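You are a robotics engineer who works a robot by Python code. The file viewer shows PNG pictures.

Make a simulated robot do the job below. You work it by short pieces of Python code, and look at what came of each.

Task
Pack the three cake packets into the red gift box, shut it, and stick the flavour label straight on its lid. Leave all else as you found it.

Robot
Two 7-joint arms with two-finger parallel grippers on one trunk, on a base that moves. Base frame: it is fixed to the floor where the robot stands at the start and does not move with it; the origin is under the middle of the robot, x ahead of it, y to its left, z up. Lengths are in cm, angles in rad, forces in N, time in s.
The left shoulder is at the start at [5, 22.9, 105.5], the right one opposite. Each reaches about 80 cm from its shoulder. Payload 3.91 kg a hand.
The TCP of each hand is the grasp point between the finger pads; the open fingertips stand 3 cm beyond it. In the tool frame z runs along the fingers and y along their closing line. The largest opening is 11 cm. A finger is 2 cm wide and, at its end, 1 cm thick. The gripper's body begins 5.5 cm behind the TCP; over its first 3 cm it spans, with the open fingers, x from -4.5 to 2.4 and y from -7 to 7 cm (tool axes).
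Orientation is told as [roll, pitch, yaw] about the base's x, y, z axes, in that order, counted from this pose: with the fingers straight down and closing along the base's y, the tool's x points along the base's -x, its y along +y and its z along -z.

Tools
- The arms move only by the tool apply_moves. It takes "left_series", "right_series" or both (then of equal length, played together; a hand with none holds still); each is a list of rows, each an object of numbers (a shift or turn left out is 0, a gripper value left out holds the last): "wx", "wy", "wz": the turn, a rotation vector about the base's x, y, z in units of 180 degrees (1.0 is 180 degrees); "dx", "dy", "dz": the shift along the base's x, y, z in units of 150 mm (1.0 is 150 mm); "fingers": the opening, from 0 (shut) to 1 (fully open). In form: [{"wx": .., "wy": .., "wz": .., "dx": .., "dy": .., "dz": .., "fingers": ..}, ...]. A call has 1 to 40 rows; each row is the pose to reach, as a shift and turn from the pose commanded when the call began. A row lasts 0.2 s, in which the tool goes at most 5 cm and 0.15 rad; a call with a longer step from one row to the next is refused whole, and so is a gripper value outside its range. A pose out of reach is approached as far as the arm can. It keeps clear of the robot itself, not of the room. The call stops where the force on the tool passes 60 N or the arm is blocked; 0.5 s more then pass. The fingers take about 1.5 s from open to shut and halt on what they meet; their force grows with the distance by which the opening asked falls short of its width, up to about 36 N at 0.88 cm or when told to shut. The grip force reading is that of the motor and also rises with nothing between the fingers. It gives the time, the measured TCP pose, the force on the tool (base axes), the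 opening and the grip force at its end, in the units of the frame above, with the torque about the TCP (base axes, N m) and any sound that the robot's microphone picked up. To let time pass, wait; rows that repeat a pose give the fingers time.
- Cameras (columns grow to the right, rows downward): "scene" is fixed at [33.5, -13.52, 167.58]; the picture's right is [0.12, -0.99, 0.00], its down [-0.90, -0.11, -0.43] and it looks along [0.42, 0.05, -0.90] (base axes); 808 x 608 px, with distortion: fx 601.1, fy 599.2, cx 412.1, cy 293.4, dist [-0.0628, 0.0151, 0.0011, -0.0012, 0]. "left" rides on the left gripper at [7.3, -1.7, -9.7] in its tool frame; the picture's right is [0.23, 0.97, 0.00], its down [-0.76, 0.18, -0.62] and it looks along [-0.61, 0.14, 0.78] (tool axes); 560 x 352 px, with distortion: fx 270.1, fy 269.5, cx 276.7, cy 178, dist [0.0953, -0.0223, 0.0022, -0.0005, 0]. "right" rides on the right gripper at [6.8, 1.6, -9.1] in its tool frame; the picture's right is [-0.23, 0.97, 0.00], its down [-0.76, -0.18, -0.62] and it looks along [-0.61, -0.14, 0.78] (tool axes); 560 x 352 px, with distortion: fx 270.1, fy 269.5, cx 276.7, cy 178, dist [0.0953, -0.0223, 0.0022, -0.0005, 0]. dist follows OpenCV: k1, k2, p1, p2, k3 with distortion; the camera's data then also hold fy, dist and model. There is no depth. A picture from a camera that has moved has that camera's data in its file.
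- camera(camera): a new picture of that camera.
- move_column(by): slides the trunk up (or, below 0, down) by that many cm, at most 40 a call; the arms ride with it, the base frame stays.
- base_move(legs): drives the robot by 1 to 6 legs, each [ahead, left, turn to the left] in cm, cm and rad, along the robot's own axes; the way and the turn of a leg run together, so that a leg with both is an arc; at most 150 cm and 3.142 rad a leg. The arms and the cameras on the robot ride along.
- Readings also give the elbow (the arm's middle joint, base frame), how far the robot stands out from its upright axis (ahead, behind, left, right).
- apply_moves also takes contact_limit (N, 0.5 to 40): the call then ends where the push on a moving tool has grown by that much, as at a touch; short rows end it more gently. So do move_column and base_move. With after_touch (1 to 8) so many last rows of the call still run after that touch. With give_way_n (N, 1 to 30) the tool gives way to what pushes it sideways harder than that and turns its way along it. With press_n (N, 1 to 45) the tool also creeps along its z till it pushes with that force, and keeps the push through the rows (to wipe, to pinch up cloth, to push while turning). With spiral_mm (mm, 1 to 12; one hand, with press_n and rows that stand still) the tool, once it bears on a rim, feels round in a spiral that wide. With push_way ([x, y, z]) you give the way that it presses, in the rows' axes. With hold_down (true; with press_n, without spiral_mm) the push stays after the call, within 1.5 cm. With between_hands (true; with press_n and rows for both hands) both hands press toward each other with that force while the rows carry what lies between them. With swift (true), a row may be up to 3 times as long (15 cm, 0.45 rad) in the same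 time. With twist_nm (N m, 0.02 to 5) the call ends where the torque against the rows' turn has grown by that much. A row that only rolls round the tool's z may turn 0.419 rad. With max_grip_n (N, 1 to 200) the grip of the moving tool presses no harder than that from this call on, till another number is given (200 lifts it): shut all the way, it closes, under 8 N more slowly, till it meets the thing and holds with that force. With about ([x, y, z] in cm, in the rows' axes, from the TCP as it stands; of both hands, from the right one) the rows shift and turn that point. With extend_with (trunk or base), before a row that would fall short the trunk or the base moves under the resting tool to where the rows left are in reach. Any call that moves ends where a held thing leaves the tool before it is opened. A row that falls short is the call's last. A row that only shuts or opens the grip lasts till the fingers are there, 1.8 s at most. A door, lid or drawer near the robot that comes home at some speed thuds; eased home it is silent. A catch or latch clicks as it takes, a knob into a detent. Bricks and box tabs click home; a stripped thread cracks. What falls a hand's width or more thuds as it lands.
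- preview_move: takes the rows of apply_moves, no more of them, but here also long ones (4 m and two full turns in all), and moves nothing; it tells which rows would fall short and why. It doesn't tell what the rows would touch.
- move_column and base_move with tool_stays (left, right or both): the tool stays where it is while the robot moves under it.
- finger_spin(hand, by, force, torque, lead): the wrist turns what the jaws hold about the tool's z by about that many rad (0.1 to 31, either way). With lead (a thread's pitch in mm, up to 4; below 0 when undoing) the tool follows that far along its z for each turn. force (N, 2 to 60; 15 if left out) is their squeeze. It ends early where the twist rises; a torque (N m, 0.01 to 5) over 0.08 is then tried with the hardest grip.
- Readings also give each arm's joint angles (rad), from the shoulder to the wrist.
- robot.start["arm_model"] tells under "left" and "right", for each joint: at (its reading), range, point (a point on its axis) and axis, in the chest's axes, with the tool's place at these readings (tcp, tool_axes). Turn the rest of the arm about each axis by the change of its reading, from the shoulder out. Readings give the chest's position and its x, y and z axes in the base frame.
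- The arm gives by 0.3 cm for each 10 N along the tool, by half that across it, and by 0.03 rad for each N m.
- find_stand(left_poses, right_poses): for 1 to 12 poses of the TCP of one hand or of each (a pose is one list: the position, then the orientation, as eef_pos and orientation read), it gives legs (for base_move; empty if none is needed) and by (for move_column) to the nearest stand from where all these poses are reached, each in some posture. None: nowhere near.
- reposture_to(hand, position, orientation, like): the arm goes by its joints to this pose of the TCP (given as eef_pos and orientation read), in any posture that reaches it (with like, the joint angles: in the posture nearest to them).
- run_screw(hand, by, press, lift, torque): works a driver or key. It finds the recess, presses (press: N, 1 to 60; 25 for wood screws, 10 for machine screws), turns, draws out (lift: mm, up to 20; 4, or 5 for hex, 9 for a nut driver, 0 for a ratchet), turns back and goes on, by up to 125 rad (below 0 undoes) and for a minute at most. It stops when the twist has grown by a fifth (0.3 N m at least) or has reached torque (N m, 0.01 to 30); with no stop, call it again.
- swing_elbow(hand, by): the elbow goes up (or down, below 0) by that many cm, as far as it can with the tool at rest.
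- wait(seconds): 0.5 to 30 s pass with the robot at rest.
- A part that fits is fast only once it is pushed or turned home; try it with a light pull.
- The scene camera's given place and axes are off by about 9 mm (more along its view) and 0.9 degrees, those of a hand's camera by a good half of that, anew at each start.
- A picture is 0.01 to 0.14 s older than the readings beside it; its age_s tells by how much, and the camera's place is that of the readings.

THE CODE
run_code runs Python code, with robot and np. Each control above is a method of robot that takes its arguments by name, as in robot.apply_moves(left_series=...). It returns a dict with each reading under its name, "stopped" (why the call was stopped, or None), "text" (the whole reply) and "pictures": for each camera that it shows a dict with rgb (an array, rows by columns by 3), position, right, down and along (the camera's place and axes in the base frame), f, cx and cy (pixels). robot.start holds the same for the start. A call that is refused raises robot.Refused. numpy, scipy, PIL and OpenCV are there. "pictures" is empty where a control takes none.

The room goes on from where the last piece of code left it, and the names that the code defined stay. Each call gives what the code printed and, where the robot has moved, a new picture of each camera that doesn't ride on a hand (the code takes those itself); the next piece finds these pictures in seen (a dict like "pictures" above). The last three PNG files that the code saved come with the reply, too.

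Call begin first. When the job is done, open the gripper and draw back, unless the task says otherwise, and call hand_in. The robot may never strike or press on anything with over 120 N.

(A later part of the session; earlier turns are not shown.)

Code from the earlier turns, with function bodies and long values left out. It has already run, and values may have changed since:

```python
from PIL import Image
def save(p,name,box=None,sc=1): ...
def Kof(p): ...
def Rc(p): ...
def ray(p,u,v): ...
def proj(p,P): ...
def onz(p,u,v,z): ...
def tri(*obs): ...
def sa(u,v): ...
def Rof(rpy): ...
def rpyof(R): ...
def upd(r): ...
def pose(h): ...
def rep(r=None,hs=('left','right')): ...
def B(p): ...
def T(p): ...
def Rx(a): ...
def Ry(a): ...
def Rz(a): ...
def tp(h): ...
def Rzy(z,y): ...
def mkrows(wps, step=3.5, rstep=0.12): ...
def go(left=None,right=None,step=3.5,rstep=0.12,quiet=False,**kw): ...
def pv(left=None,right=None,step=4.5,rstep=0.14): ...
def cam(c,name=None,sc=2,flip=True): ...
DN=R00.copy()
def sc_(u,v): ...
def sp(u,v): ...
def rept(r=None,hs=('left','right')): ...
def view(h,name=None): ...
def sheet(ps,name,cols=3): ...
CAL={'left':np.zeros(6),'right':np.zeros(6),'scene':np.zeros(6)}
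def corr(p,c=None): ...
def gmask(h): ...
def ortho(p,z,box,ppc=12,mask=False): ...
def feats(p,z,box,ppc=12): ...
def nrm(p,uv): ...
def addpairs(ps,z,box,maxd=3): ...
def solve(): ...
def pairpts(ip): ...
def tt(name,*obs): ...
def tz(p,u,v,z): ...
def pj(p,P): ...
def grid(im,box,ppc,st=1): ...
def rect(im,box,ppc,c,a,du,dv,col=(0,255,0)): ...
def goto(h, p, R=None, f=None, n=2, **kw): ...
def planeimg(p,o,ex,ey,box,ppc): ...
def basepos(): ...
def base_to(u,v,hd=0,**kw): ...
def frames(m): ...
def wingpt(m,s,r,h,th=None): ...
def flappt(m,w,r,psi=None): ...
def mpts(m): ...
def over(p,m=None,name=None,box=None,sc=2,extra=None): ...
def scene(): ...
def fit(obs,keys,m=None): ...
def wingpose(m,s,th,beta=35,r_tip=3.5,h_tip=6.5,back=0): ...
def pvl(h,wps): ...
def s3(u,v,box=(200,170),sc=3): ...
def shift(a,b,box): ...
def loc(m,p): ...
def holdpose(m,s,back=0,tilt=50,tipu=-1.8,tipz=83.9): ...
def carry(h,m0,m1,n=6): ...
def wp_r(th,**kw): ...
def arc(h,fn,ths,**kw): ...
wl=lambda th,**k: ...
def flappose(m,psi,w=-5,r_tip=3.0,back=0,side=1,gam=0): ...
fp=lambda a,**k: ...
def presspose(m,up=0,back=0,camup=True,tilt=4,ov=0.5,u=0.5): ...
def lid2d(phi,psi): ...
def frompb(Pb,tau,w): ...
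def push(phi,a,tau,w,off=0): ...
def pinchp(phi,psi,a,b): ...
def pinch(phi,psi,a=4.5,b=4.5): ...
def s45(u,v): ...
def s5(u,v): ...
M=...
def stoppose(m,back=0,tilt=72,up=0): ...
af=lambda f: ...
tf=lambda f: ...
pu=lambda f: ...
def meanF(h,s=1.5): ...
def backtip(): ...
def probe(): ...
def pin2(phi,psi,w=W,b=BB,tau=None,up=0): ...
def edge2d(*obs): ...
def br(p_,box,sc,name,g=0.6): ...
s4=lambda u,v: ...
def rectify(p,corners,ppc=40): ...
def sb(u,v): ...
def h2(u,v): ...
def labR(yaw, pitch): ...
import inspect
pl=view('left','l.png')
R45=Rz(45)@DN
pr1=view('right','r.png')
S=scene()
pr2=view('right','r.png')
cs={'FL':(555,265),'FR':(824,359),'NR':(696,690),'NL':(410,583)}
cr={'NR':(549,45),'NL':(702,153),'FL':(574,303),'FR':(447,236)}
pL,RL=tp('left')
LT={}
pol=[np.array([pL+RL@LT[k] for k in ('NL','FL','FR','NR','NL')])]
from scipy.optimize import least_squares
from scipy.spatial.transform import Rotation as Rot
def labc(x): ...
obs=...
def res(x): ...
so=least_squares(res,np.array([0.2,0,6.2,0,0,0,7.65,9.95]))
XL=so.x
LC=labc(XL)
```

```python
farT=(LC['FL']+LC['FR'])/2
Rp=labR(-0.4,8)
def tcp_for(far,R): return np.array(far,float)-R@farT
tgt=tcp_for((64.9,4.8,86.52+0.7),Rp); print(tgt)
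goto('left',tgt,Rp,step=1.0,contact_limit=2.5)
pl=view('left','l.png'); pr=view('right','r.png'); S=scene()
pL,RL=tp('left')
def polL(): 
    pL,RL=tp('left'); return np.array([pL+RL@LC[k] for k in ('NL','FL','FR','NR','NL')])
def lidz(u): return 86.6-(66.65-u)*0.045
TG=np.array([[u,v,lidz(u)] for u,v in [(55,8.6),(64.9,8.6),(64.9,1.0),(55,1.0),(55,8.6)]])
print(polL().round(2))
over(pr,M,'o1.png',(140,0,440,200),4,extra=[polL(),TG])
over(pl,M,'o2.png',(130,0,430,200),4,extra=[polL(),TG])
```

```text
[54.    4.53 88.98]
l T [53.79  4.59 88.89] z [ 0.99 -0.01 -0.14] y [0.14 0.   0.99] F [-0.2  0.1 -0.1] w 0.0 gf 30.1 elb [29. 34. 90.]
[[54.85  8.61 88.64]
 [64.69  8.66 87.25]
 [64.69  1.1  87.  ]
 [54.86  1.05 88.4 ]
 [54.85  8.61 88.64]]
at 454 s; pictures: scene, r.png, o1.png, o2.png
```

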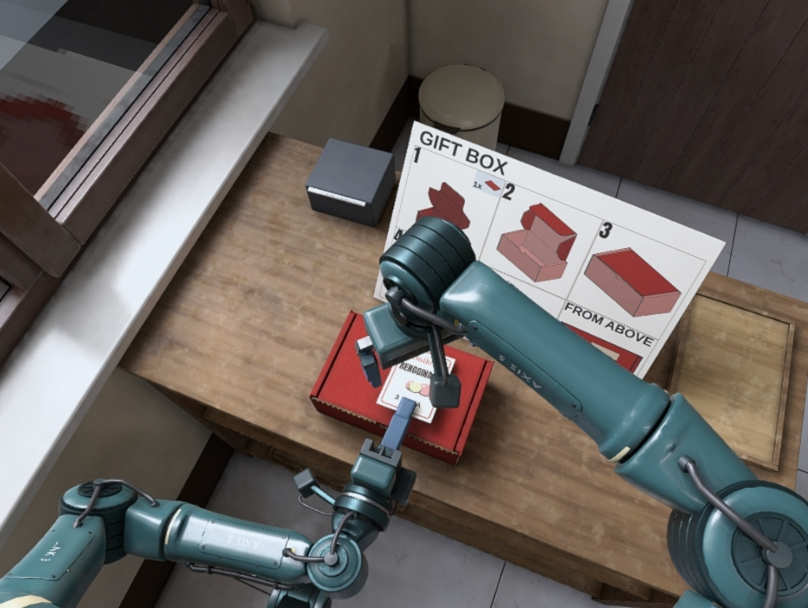

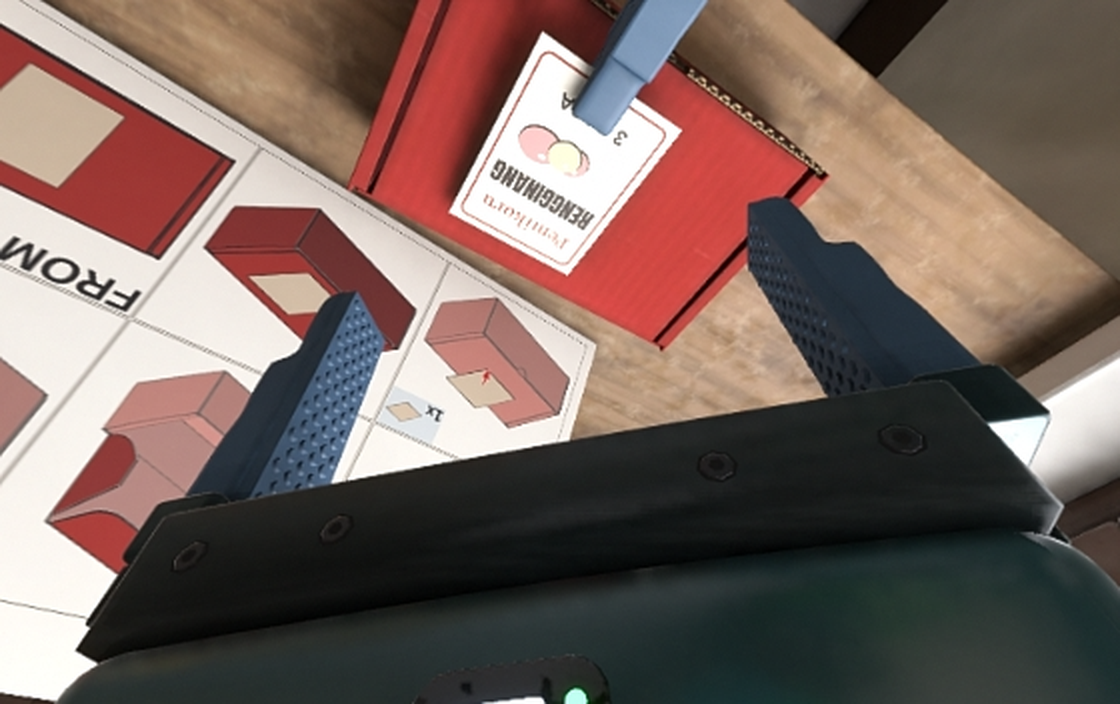

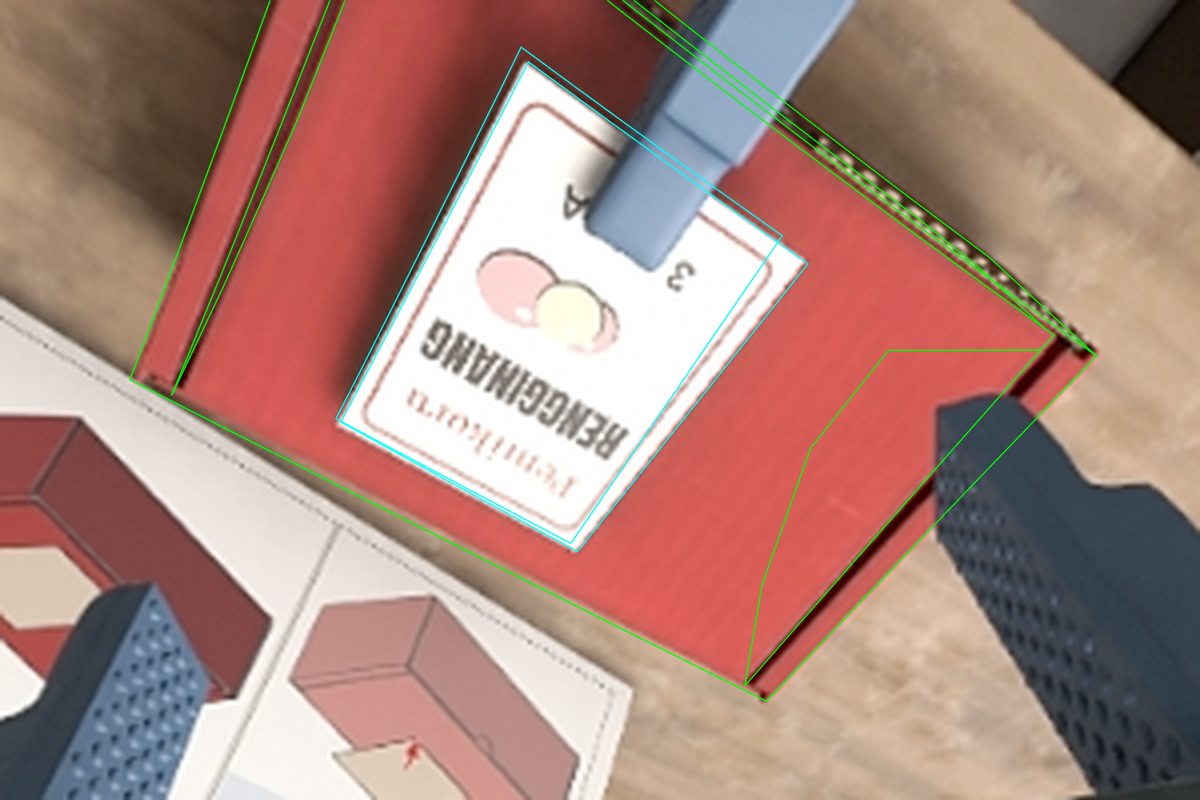

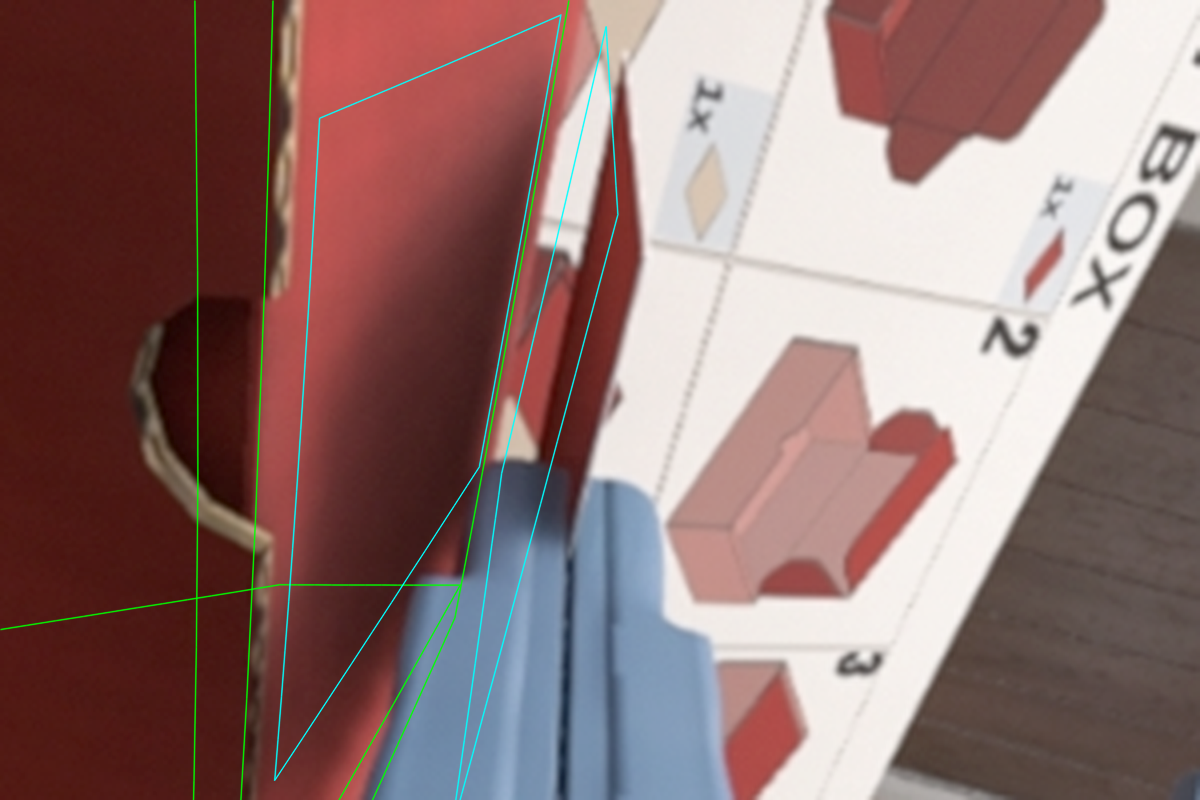

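```python
P=polL()
for nm,p in (('l',pl),('r',pr),('s',S)):
    print(nm,[np.ravel(pj(p,q)).round(1) for q in P[:4]])
    print(nm,'corr',[np.ravel(pj(corr(p),q)).round(1) for q in P[:4]])
print(pl.keys()); print(CAL)
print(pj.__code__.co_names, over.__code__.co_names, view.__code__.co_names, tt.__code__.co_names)
print(RL.T@(T(np.array(pl['position']))-pL))
```

```text
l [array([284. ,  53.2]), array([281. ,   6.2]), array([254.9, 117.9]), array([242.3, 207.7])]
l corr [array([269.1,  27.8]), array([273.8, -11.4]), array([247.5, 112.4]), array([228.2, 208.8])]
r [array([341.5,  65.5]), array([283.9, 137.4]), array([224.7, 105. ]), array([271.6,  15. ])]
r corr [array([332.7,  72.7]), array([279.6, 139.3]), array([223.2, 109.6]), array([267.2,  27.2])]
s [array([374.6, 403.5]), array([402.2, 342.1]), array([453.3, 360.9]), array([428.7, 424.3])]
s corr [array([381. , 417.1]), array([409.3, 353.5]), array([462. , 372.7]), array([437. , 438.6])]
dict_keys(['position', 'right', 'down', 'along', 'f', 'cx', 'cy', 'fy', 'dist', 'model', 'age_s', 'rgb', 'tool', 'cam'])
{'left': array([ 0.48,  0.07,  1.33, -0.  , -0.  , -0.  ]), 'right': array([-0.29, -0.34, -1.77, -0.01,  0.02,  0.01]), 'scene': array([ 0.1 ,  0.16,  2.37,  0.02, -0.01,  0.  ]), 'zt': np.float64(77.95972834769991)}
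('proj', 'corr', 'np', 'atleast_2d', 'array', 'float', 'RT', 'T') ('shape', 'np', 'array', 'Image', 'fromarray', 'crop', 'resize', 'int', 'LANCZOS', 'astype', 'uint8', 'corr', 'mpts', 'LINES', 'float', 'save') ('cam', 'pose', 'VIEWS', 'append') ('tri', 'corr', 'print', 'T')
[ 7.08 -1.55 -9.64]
at 454 s; pictures: none, as the robot has not moved
```

```python
print(meanF('left')); rept()
pl=view('left'); pr=view('right'); pL,RL=tp('left')
print(RL.T@(T(np.array(pl['position']))-pL))
P=polL(); print(P.round(2))
print([np.ravel(pj(pl,q)).round(1) for q in P[:4]])
over(pr,M,'o1.png',(140,0,440,200),4,extra=[polL(),TG])
over(pl,M,'o2.png',(130,0,430,200),4,extra=[polL(),TG])
```

```text
[0.09 0.16 0.17]
l T [53.78  4.56 88.89] z [ 0.99 -0.01 -0.14] y [0.14 0.   0.99] F [ 0.4 -0.2  0. ] w 0.0 gf 30.0 elb [29. 34. 90.]
r T [ 58.51   3.31 104.67] z [ 0.    0.01 -1.  ] y [-0.71  0.71  0.  ] F [ 0.5 -0.6  0.4] w 10.99 gf 0.0 elb [ 46. -25. 122.]
[ 7.08 -1.55 -9.63]
[[54.85  8.59 88.64]
 [64.68  8.63 87.25]
 [64.68  1.08 87.  ]
 [54.85  1.03 88.4 ]
 [54.85  8.59 88.64]]
[array([283.9,  53.3]), array([281. ,   6.2]), array([254.9, 117.9]), array([242.2, 207.8])]
at 456 s; pictures: scene, o1.png, o2.png
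```

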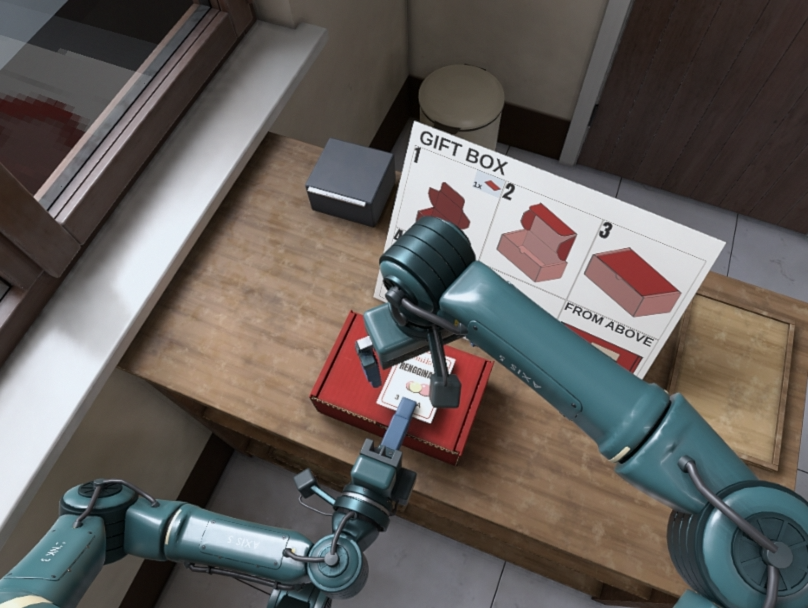

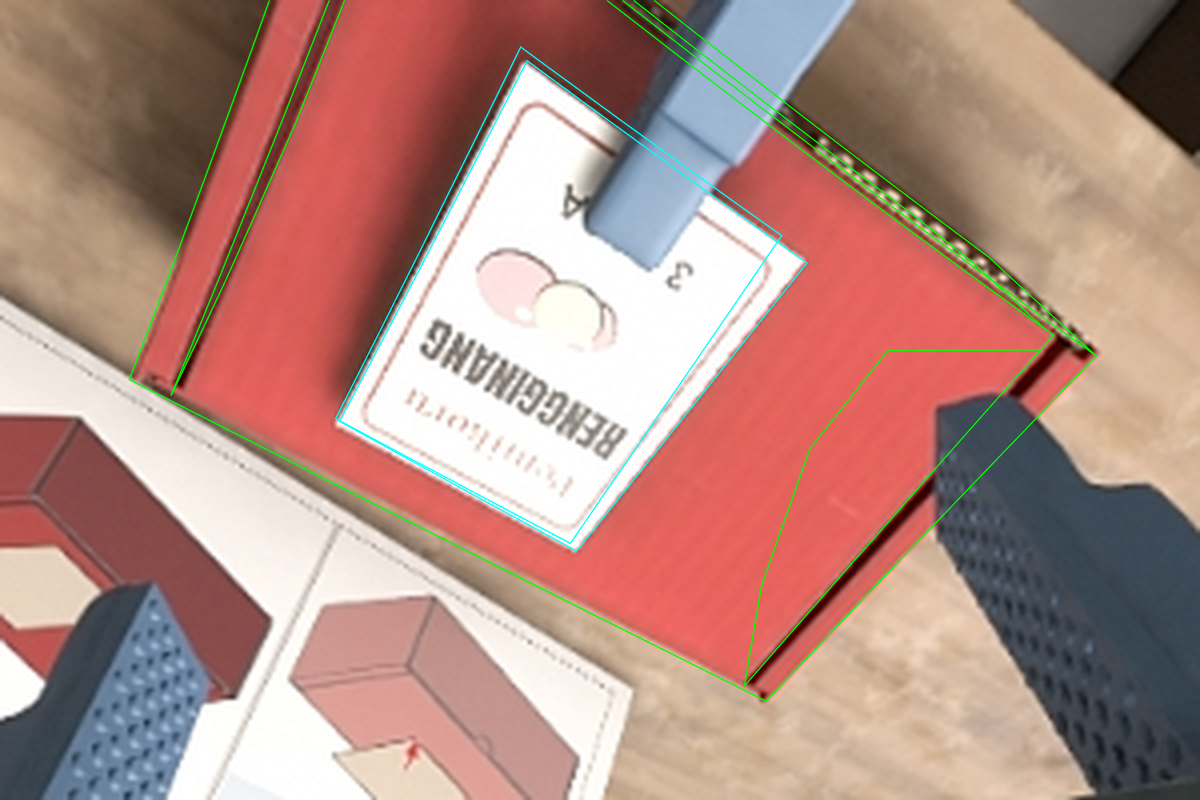

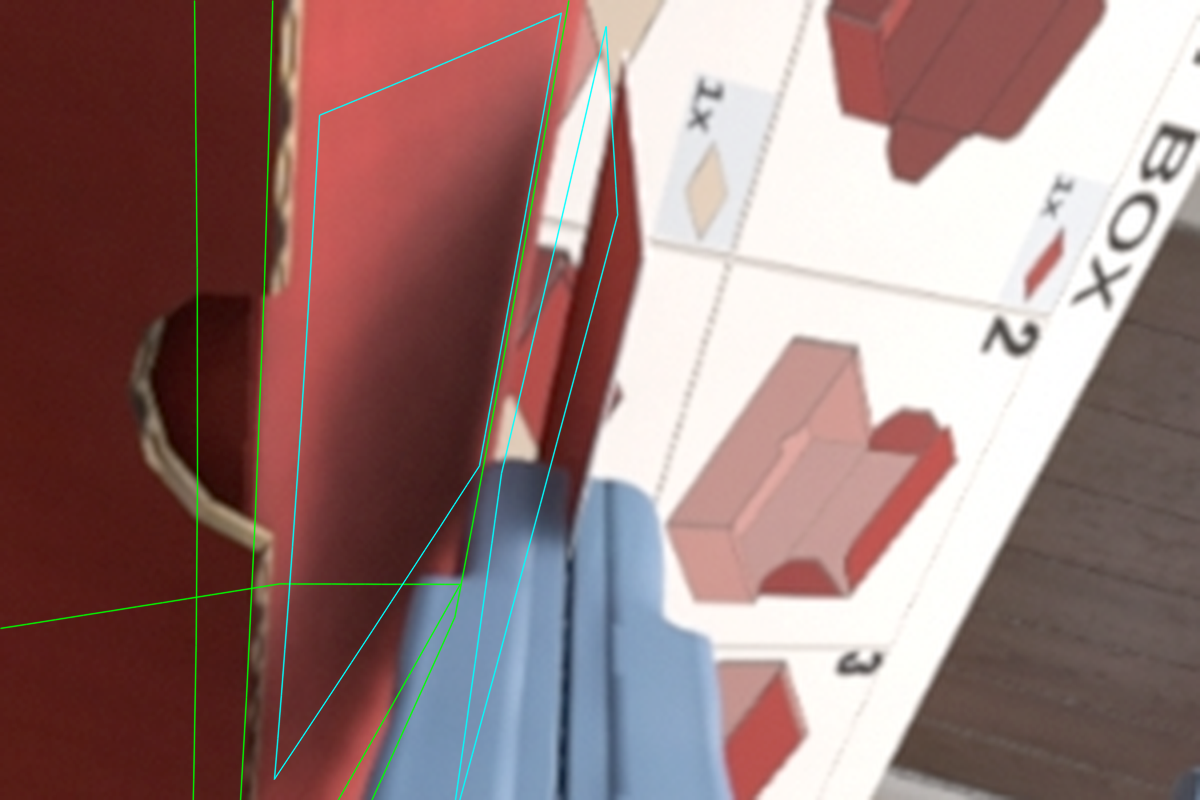

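```python
S=scene()
def c4(x,y,o): return (o[0]+x/4-0.375,o[1]+y/4-0.375)
obs=[(pl,'NL',h2(584,127),1),(pl,'FL',h2(573,27),1)]+[(pr,k,h2(*uv),1) for k,uv in dict(NR=(542,31),NL=(682,131),FL=(568,275),FR=(449,213)).items()]
def res2(x):
    C=labc(x); r=[]
    for p,k,uv,w in obs:
        r+=list(w*(np.ravel(pj(p,pL+RL@C[k]))-np.array(uv)))
    r+=[(x[6]-7.6)*10,(x[7]-9.95)*10,np.degrees(x[5])*0.7]
    return np.array(r)
so=least_squares(res2,np.array([0.2,0,6.2,0,0,0,7.65,9.95]))
XL=so.x; print(XL[:3].round(2),np.degrees(XL[3:6]).round(2),XL[6:].round(2)); print(so.fun.round(1))
LC=labc(XL)
for k in LC: print(k,LC[k].round(2),(pL+RL@LC[k]).round(2))
bx=(50,70,-7,21)
im=ortho(corr(pr),86.6,bx,40)
g=grid(im,bx,40)
print(type(g))
(g if hasattr(g,'save') else Image.fromarray(g)).save('or.png')
over(pl,M,'o2.png',(130,0,430,200),4,extra=[polL(),TG])
```

```text
[0.15 0.26 5.92] [-0.25  0.56 -0.07] [7.46 9.85]
[ 0.2 -0.2  0.1 -0.8 -0.2 -0.4  0.1 -0.7 -0.8  0.1 -1.  -0.1 -1.4 -1.  -0.1]
NL [3.82 0.23 0.96] [54.78  8.38 88.98]
NR [-3.63  0.24  1.03] [54.81  0.93 88.99]
FL [ 3.92  0.28 10.81] [64.54  8.43 87.65]
FR [-3.53  0.29 10.88] [64.57  0.97 87.66]
<class 'numpy.ndarray'>
at 456 s; pictures: or.png, o2.png
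```

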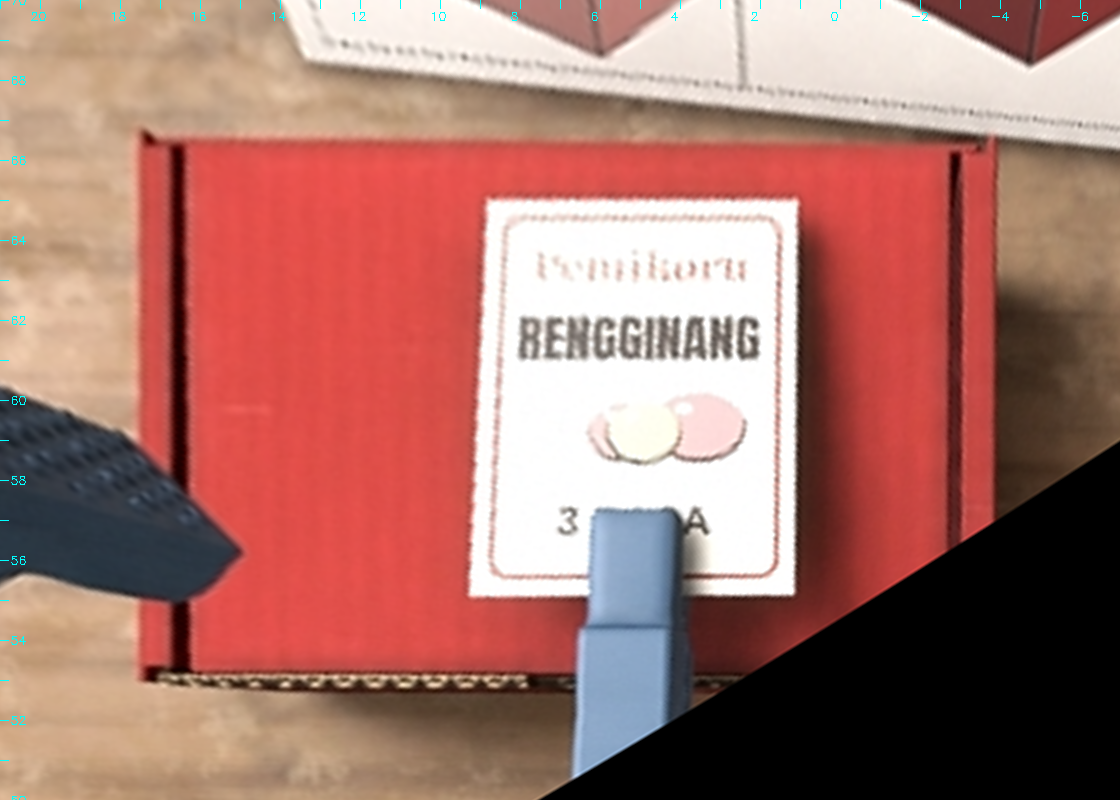

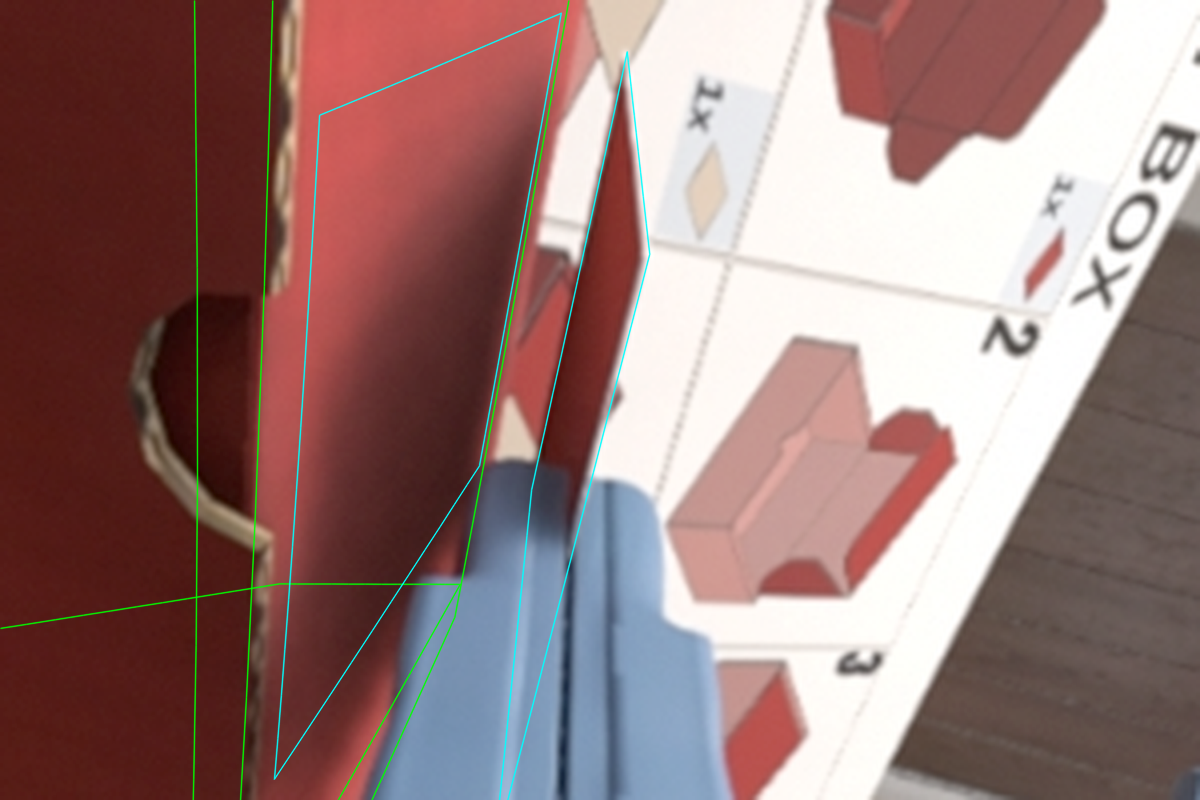

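```python
pL,RL=tp('left')
go(left=[(pL+np.array([0.2,0.03,-0.8]),None)],step=0.3,contact_limit=2)
print(meanF('left'))
pl=view('left'); pr=view('right')
print(polL().round(2))
br(pl,(170,0,370,200),5,'l.png')
im=ortho(corr(pr),86.6,bx,40); Image.fromarray(grid(im,bx,40)).save('or.png')
```

```text
l T [54.03  4.44 88.22] z [ 0.99 -0.01 -0.14] y [0.14 0.   0.99] F [1.1 0.6 0.8] w 0.0 gf 30.2 elb [29. 34. 90.]
[ 0.08  0.04 -0.32]
[[55.03  8.28 88.3 ]
 [64.79  8.33 86.97]
 [64.83  0.87 86.98]
 [55.07  0.83 88.31]
 [55.03  8.28 88.3 ]]
at 458 s; pictures: scene, l.png, or.png
```

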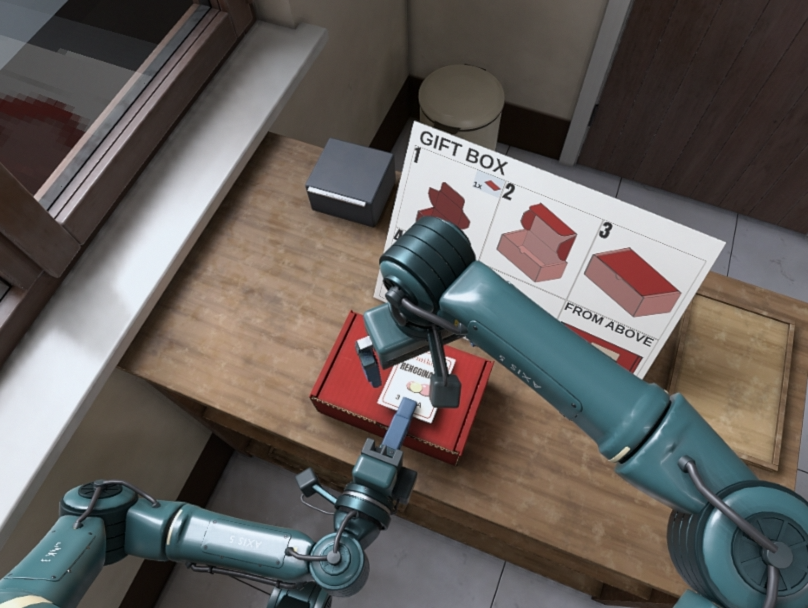

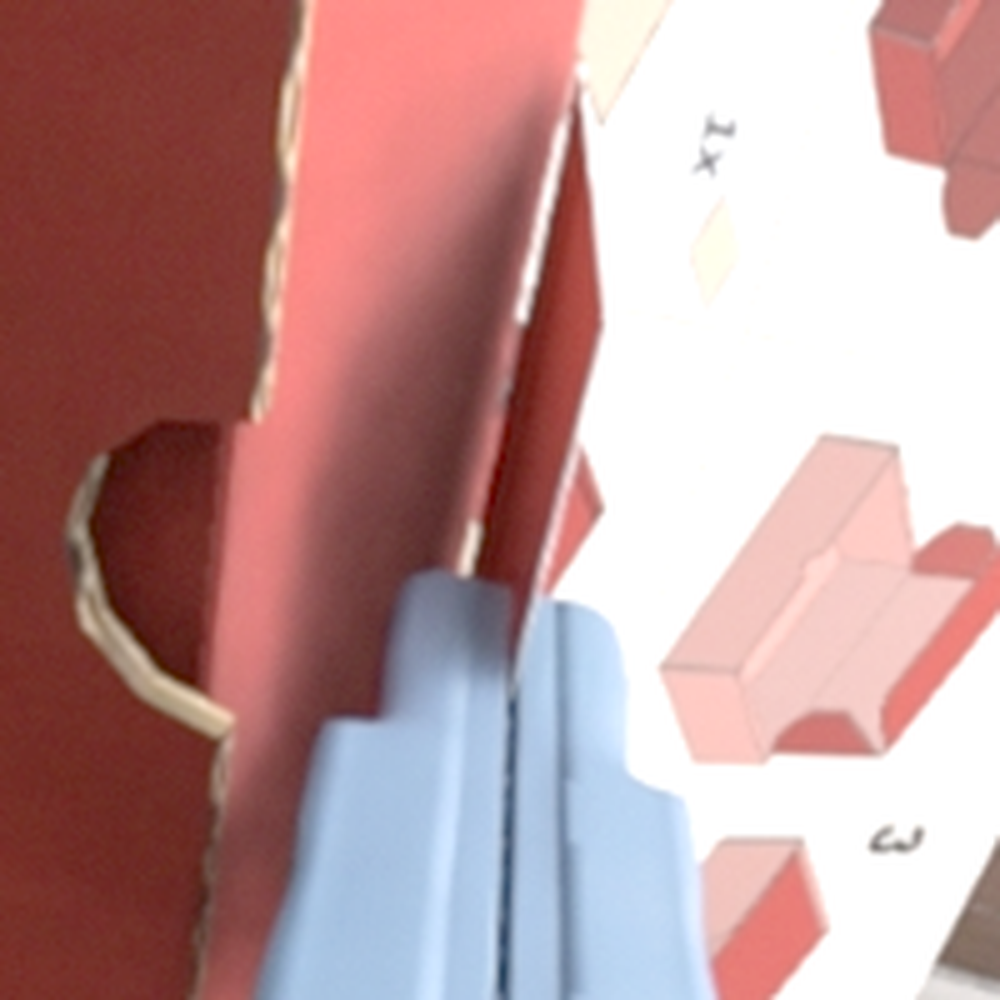

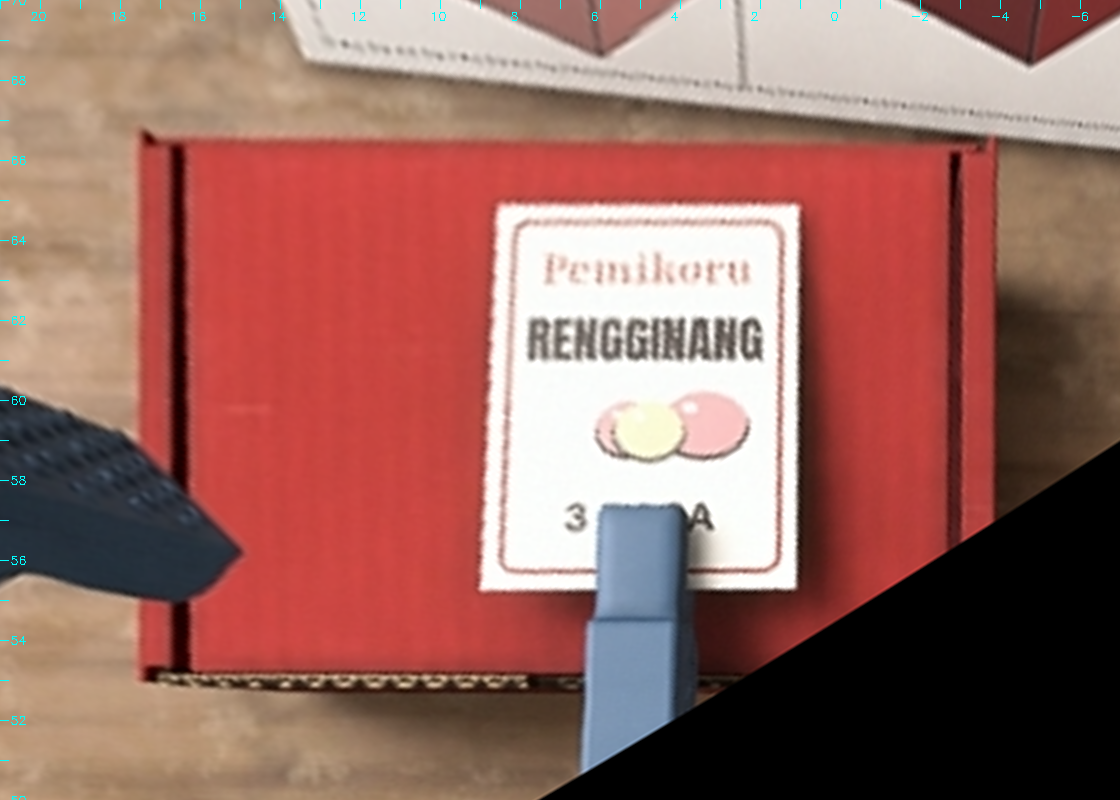

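```python
pL,RL=tp('left')
go(left=[(pL+np.array([0.0,0.15,-0.03]),labR(-0.5,10))],step=0.3,rstep=0.012,contact_limit=2)
print(meanF('left'))
pl=view('left'); pr=view('right')
print(polL().round(2))
br(pl,(170,0,370,200),5,'l.png',g=0.8)
im=ortho(corr(pr),86.55,bx,40); Image.fromarray(grid(im,bx,40)).save('or.png')
```

```text
l T [54.01  4.58 88.24] z [ 0.99 -0.   -0.17] y [ 0.17 -0.    0.99] F [-0.4  0.8  1.1] w 0.0 gf 29.8 elb [29. 34. 90.]
[-0.08  0.03  1.48]
[[55.01  8.4  88.27]
 [64.72  8.44 86.67]
 [64.76  0.99 86.68]
 [55.04  0.94 88.29]
 [55.01  8.4  88.27]]
at 460 s; pictures: scene, l.png, or.png
```

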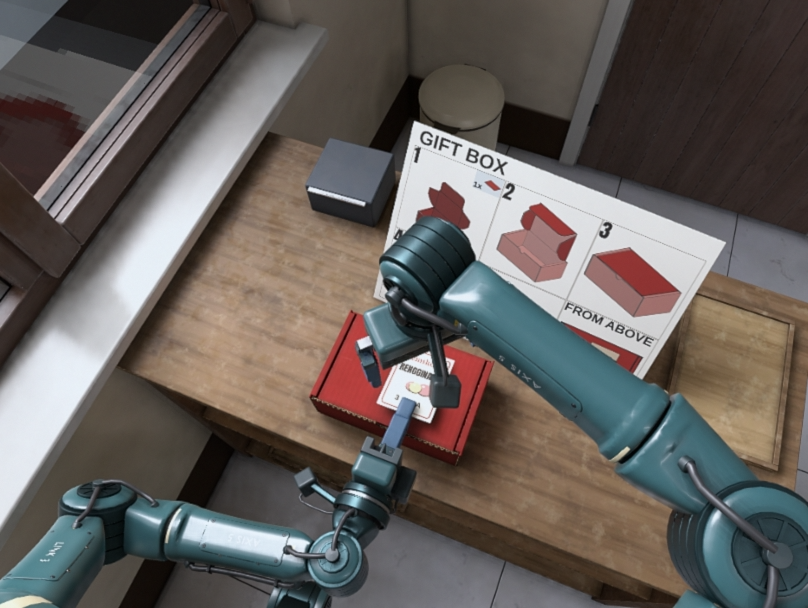

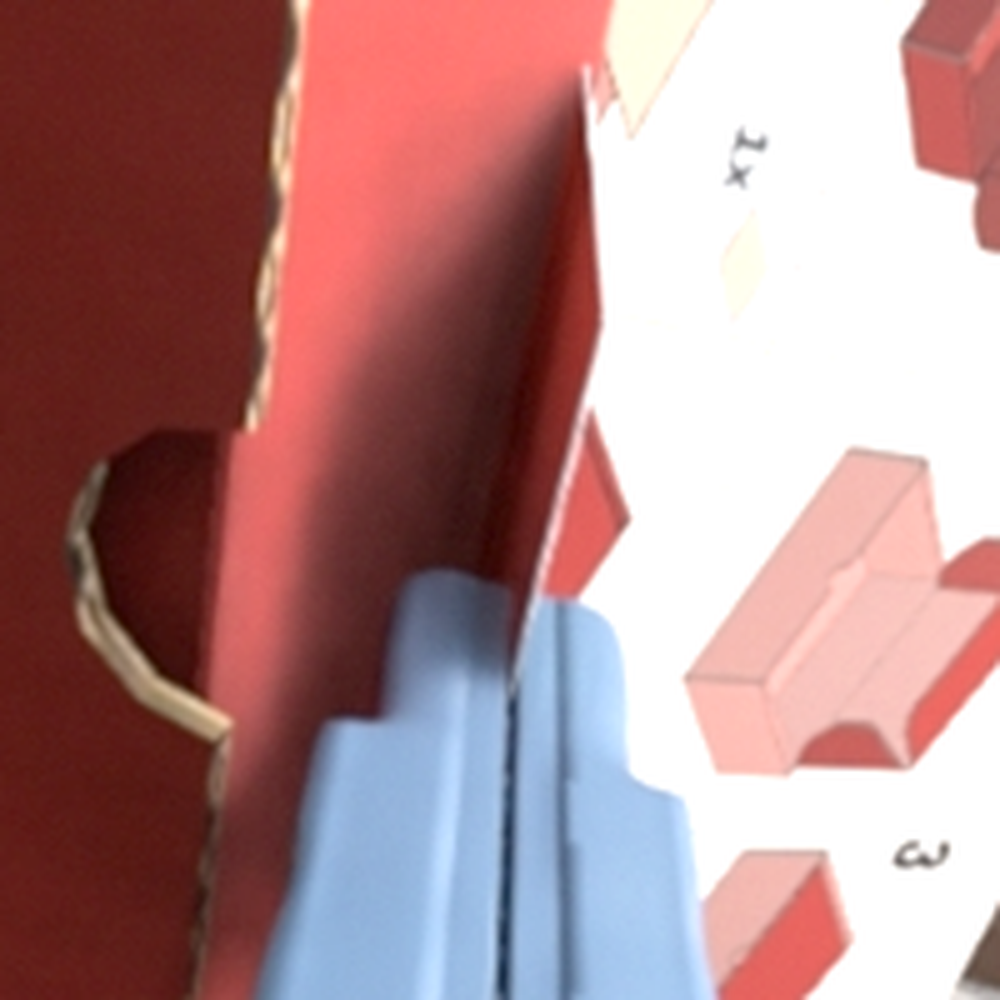

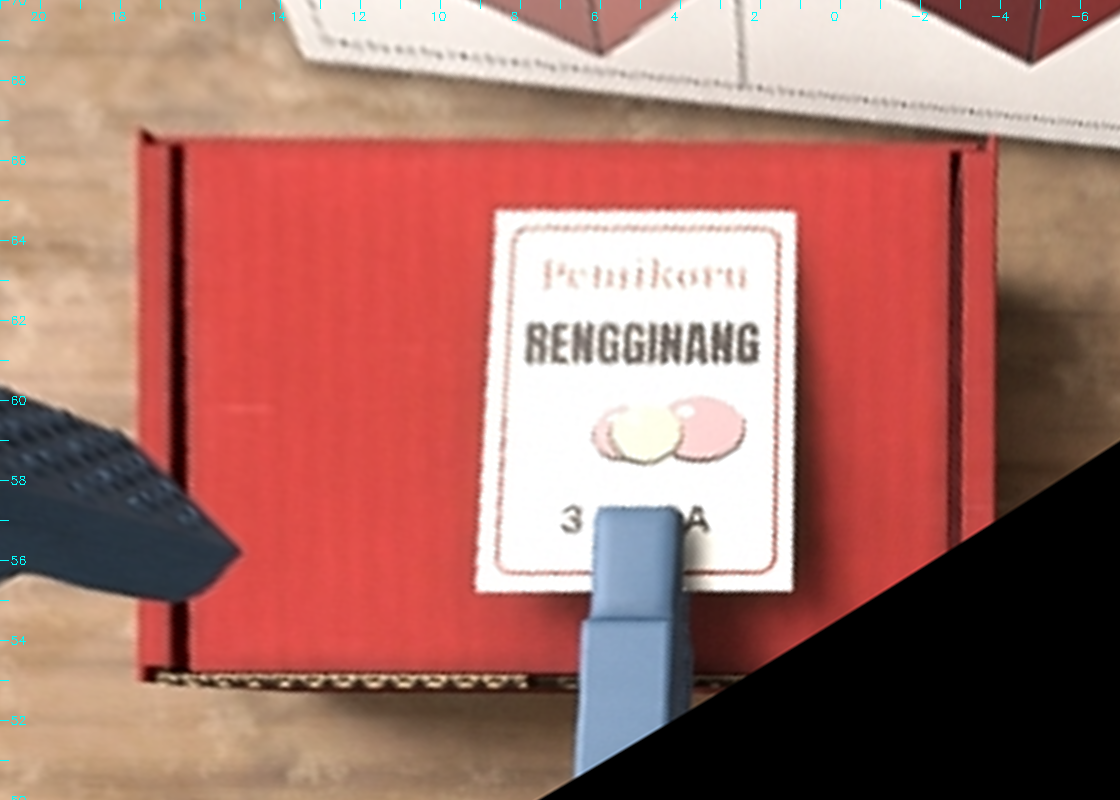

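```python
go(right=[(np.array([63,4.8,102.]),DN,3.0),(np.array([64.3,4.8,95.]),DN,3.0)],step=2.5)
goto('right',np.array([64.3,4.8,90.7]),DN,step=1.0,contact_limit=3)
rept()
pr=view('right','r.png'); pl=view('left'); br(pl,(170,0,370,200),5,'l.png',g=0.8)
```

```text
r T [64.31  4.65 94.74] z [-0. -0. -1.] y [-0.01  1.   -0.  ] F [0.5 0.  0.2] w 2.95 gf 0.0 elb [ 47. -20. 117.]
r T [64.38  4.81 90.65] z [ 0. -0. -1.] y [ 0.  1. -0.] F [ 0.7 -0.2  0.2] w 2.95 gf 0.1 elb [ 47. -19. 115.]
l T [54.    4.58 88.22] z [ 0.99 -0.01 -0.17] y [0.17 0.   0.99] F [ 0.3 -0.7  1.5] w 0.0 gf 30.2 elb [29. 34. 90.]
r T [64.38  4.81 90.65] z [ 0. -0. -1.] y [ 0.  1. -0.] F [ 0.7 -0.2  0.2] w 2.95 gf 0.1 elb [ 47. -19. 115.]
at 465 s; pictures: scene, r.png, l.png
```

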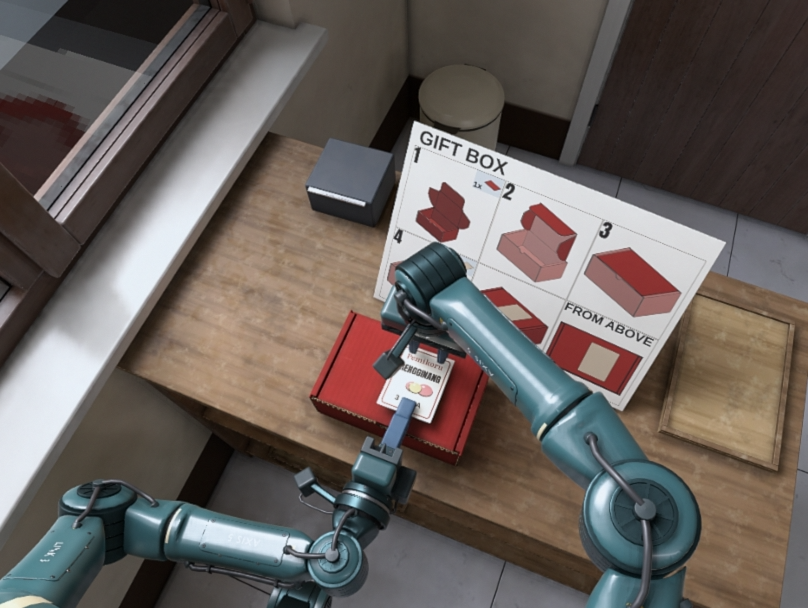

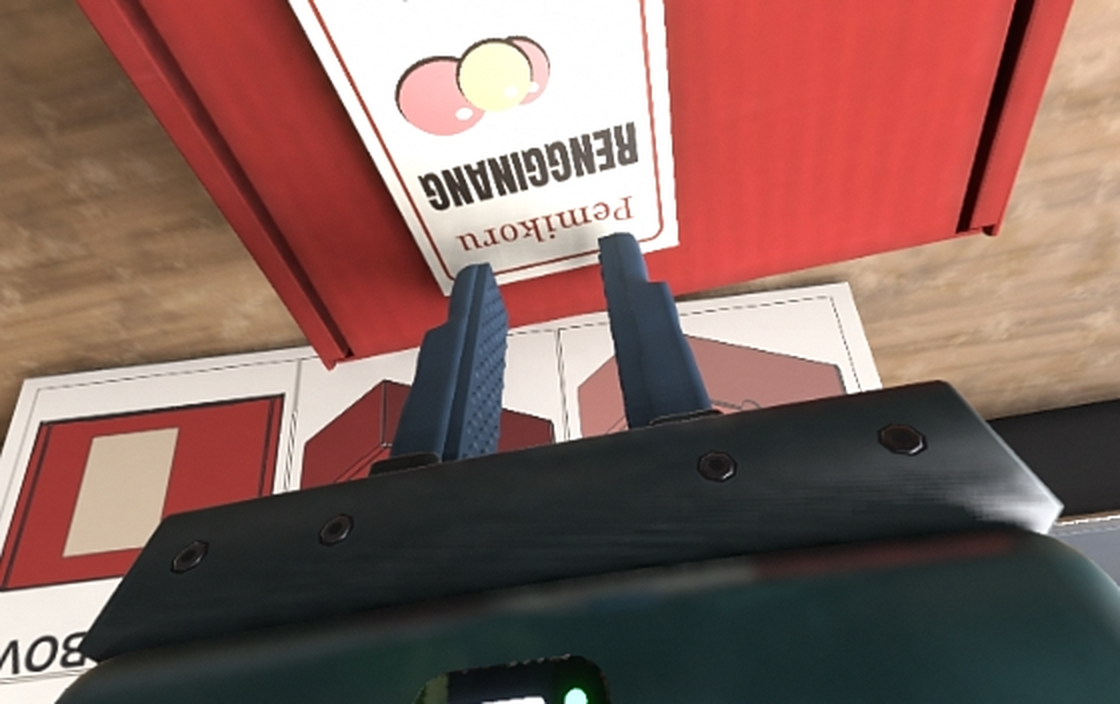

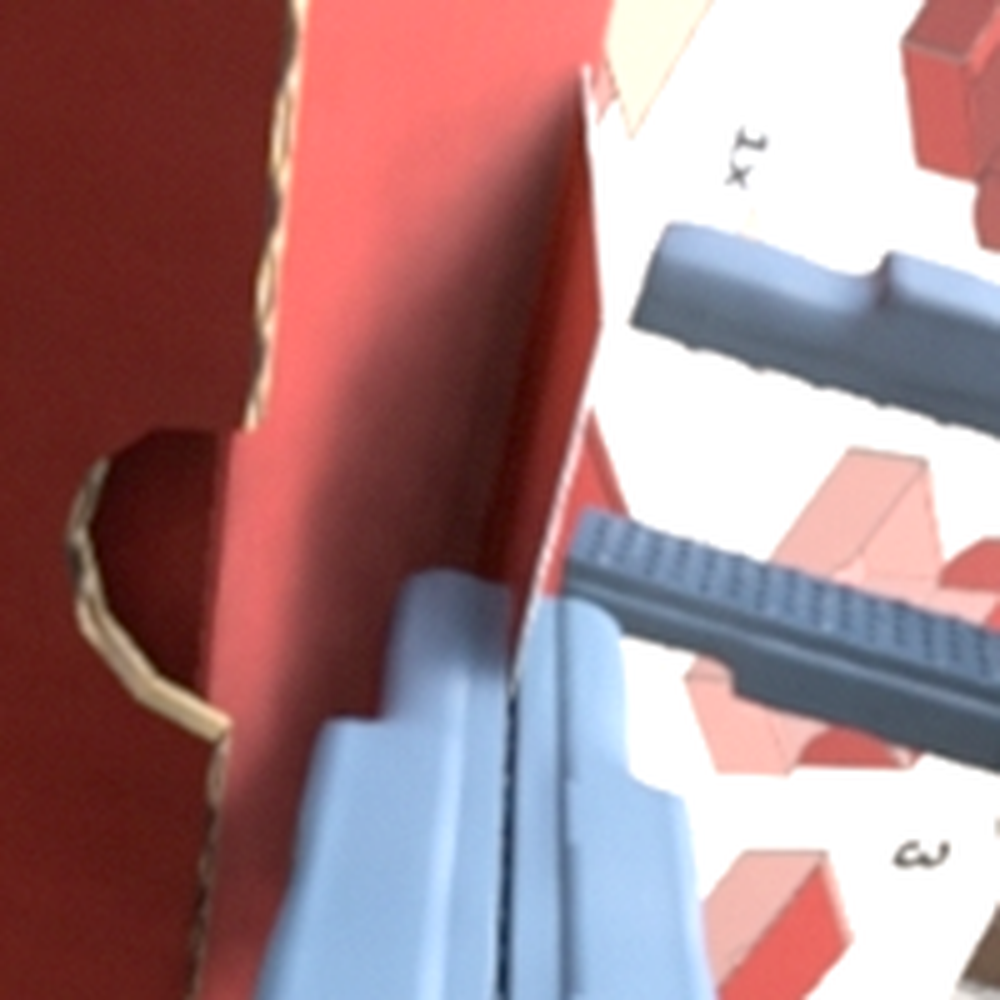

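```python
pR,RR=tp('right')
go(right=[(pR+np.array([0,0,-0.55]),None)],step=0.2,contact_limit=1.5)
go(right=[(None,None)]*6,press_n=3,push_way=[0,0,-1],hold_down=True)
print(meanF('right'),meanF('left')); rept()
pr=view('right','r.png'); pl=view('left'); br(pl,(170,0,370,200),5,'l.png',g=0.8)
```

```text
r T [64.4   4.69 90.21] z [ 0. -0. -1.] y [ 0.  1. -0.] F [ 0.1  0.1 -0.3] w 2.95 gf 0.0 elb [ 47. -19. 115.]
r T [64.34  4.71 89.64] z [ 0. -0. -1.] y [ 0.  1. -0.] F [ 0.2 -1.   1.9] w 2.95 gf 0.1 elb [ 47. -19. 114.]
[-0.2   0.19  2.79] [0.02 0.04 1.37]
l T [54.    4.58 88.21] z [ 0.99 -0.01 -0.17] y [0.17 0.   0.99] F [0.1 0.4 2.4] w 0.0 gf 30.3 elb [29. 34. 90.]
r T [64.33  4.71 89.63] z [ 0. -0. -1.] y [ 0.  1. -0.] F [-0.5 -0.2  1.7] w 2.95 gf 0.1 elb [ 47. -19. 114.]
at 470 s; pictures: scene, r.png, l.png
```

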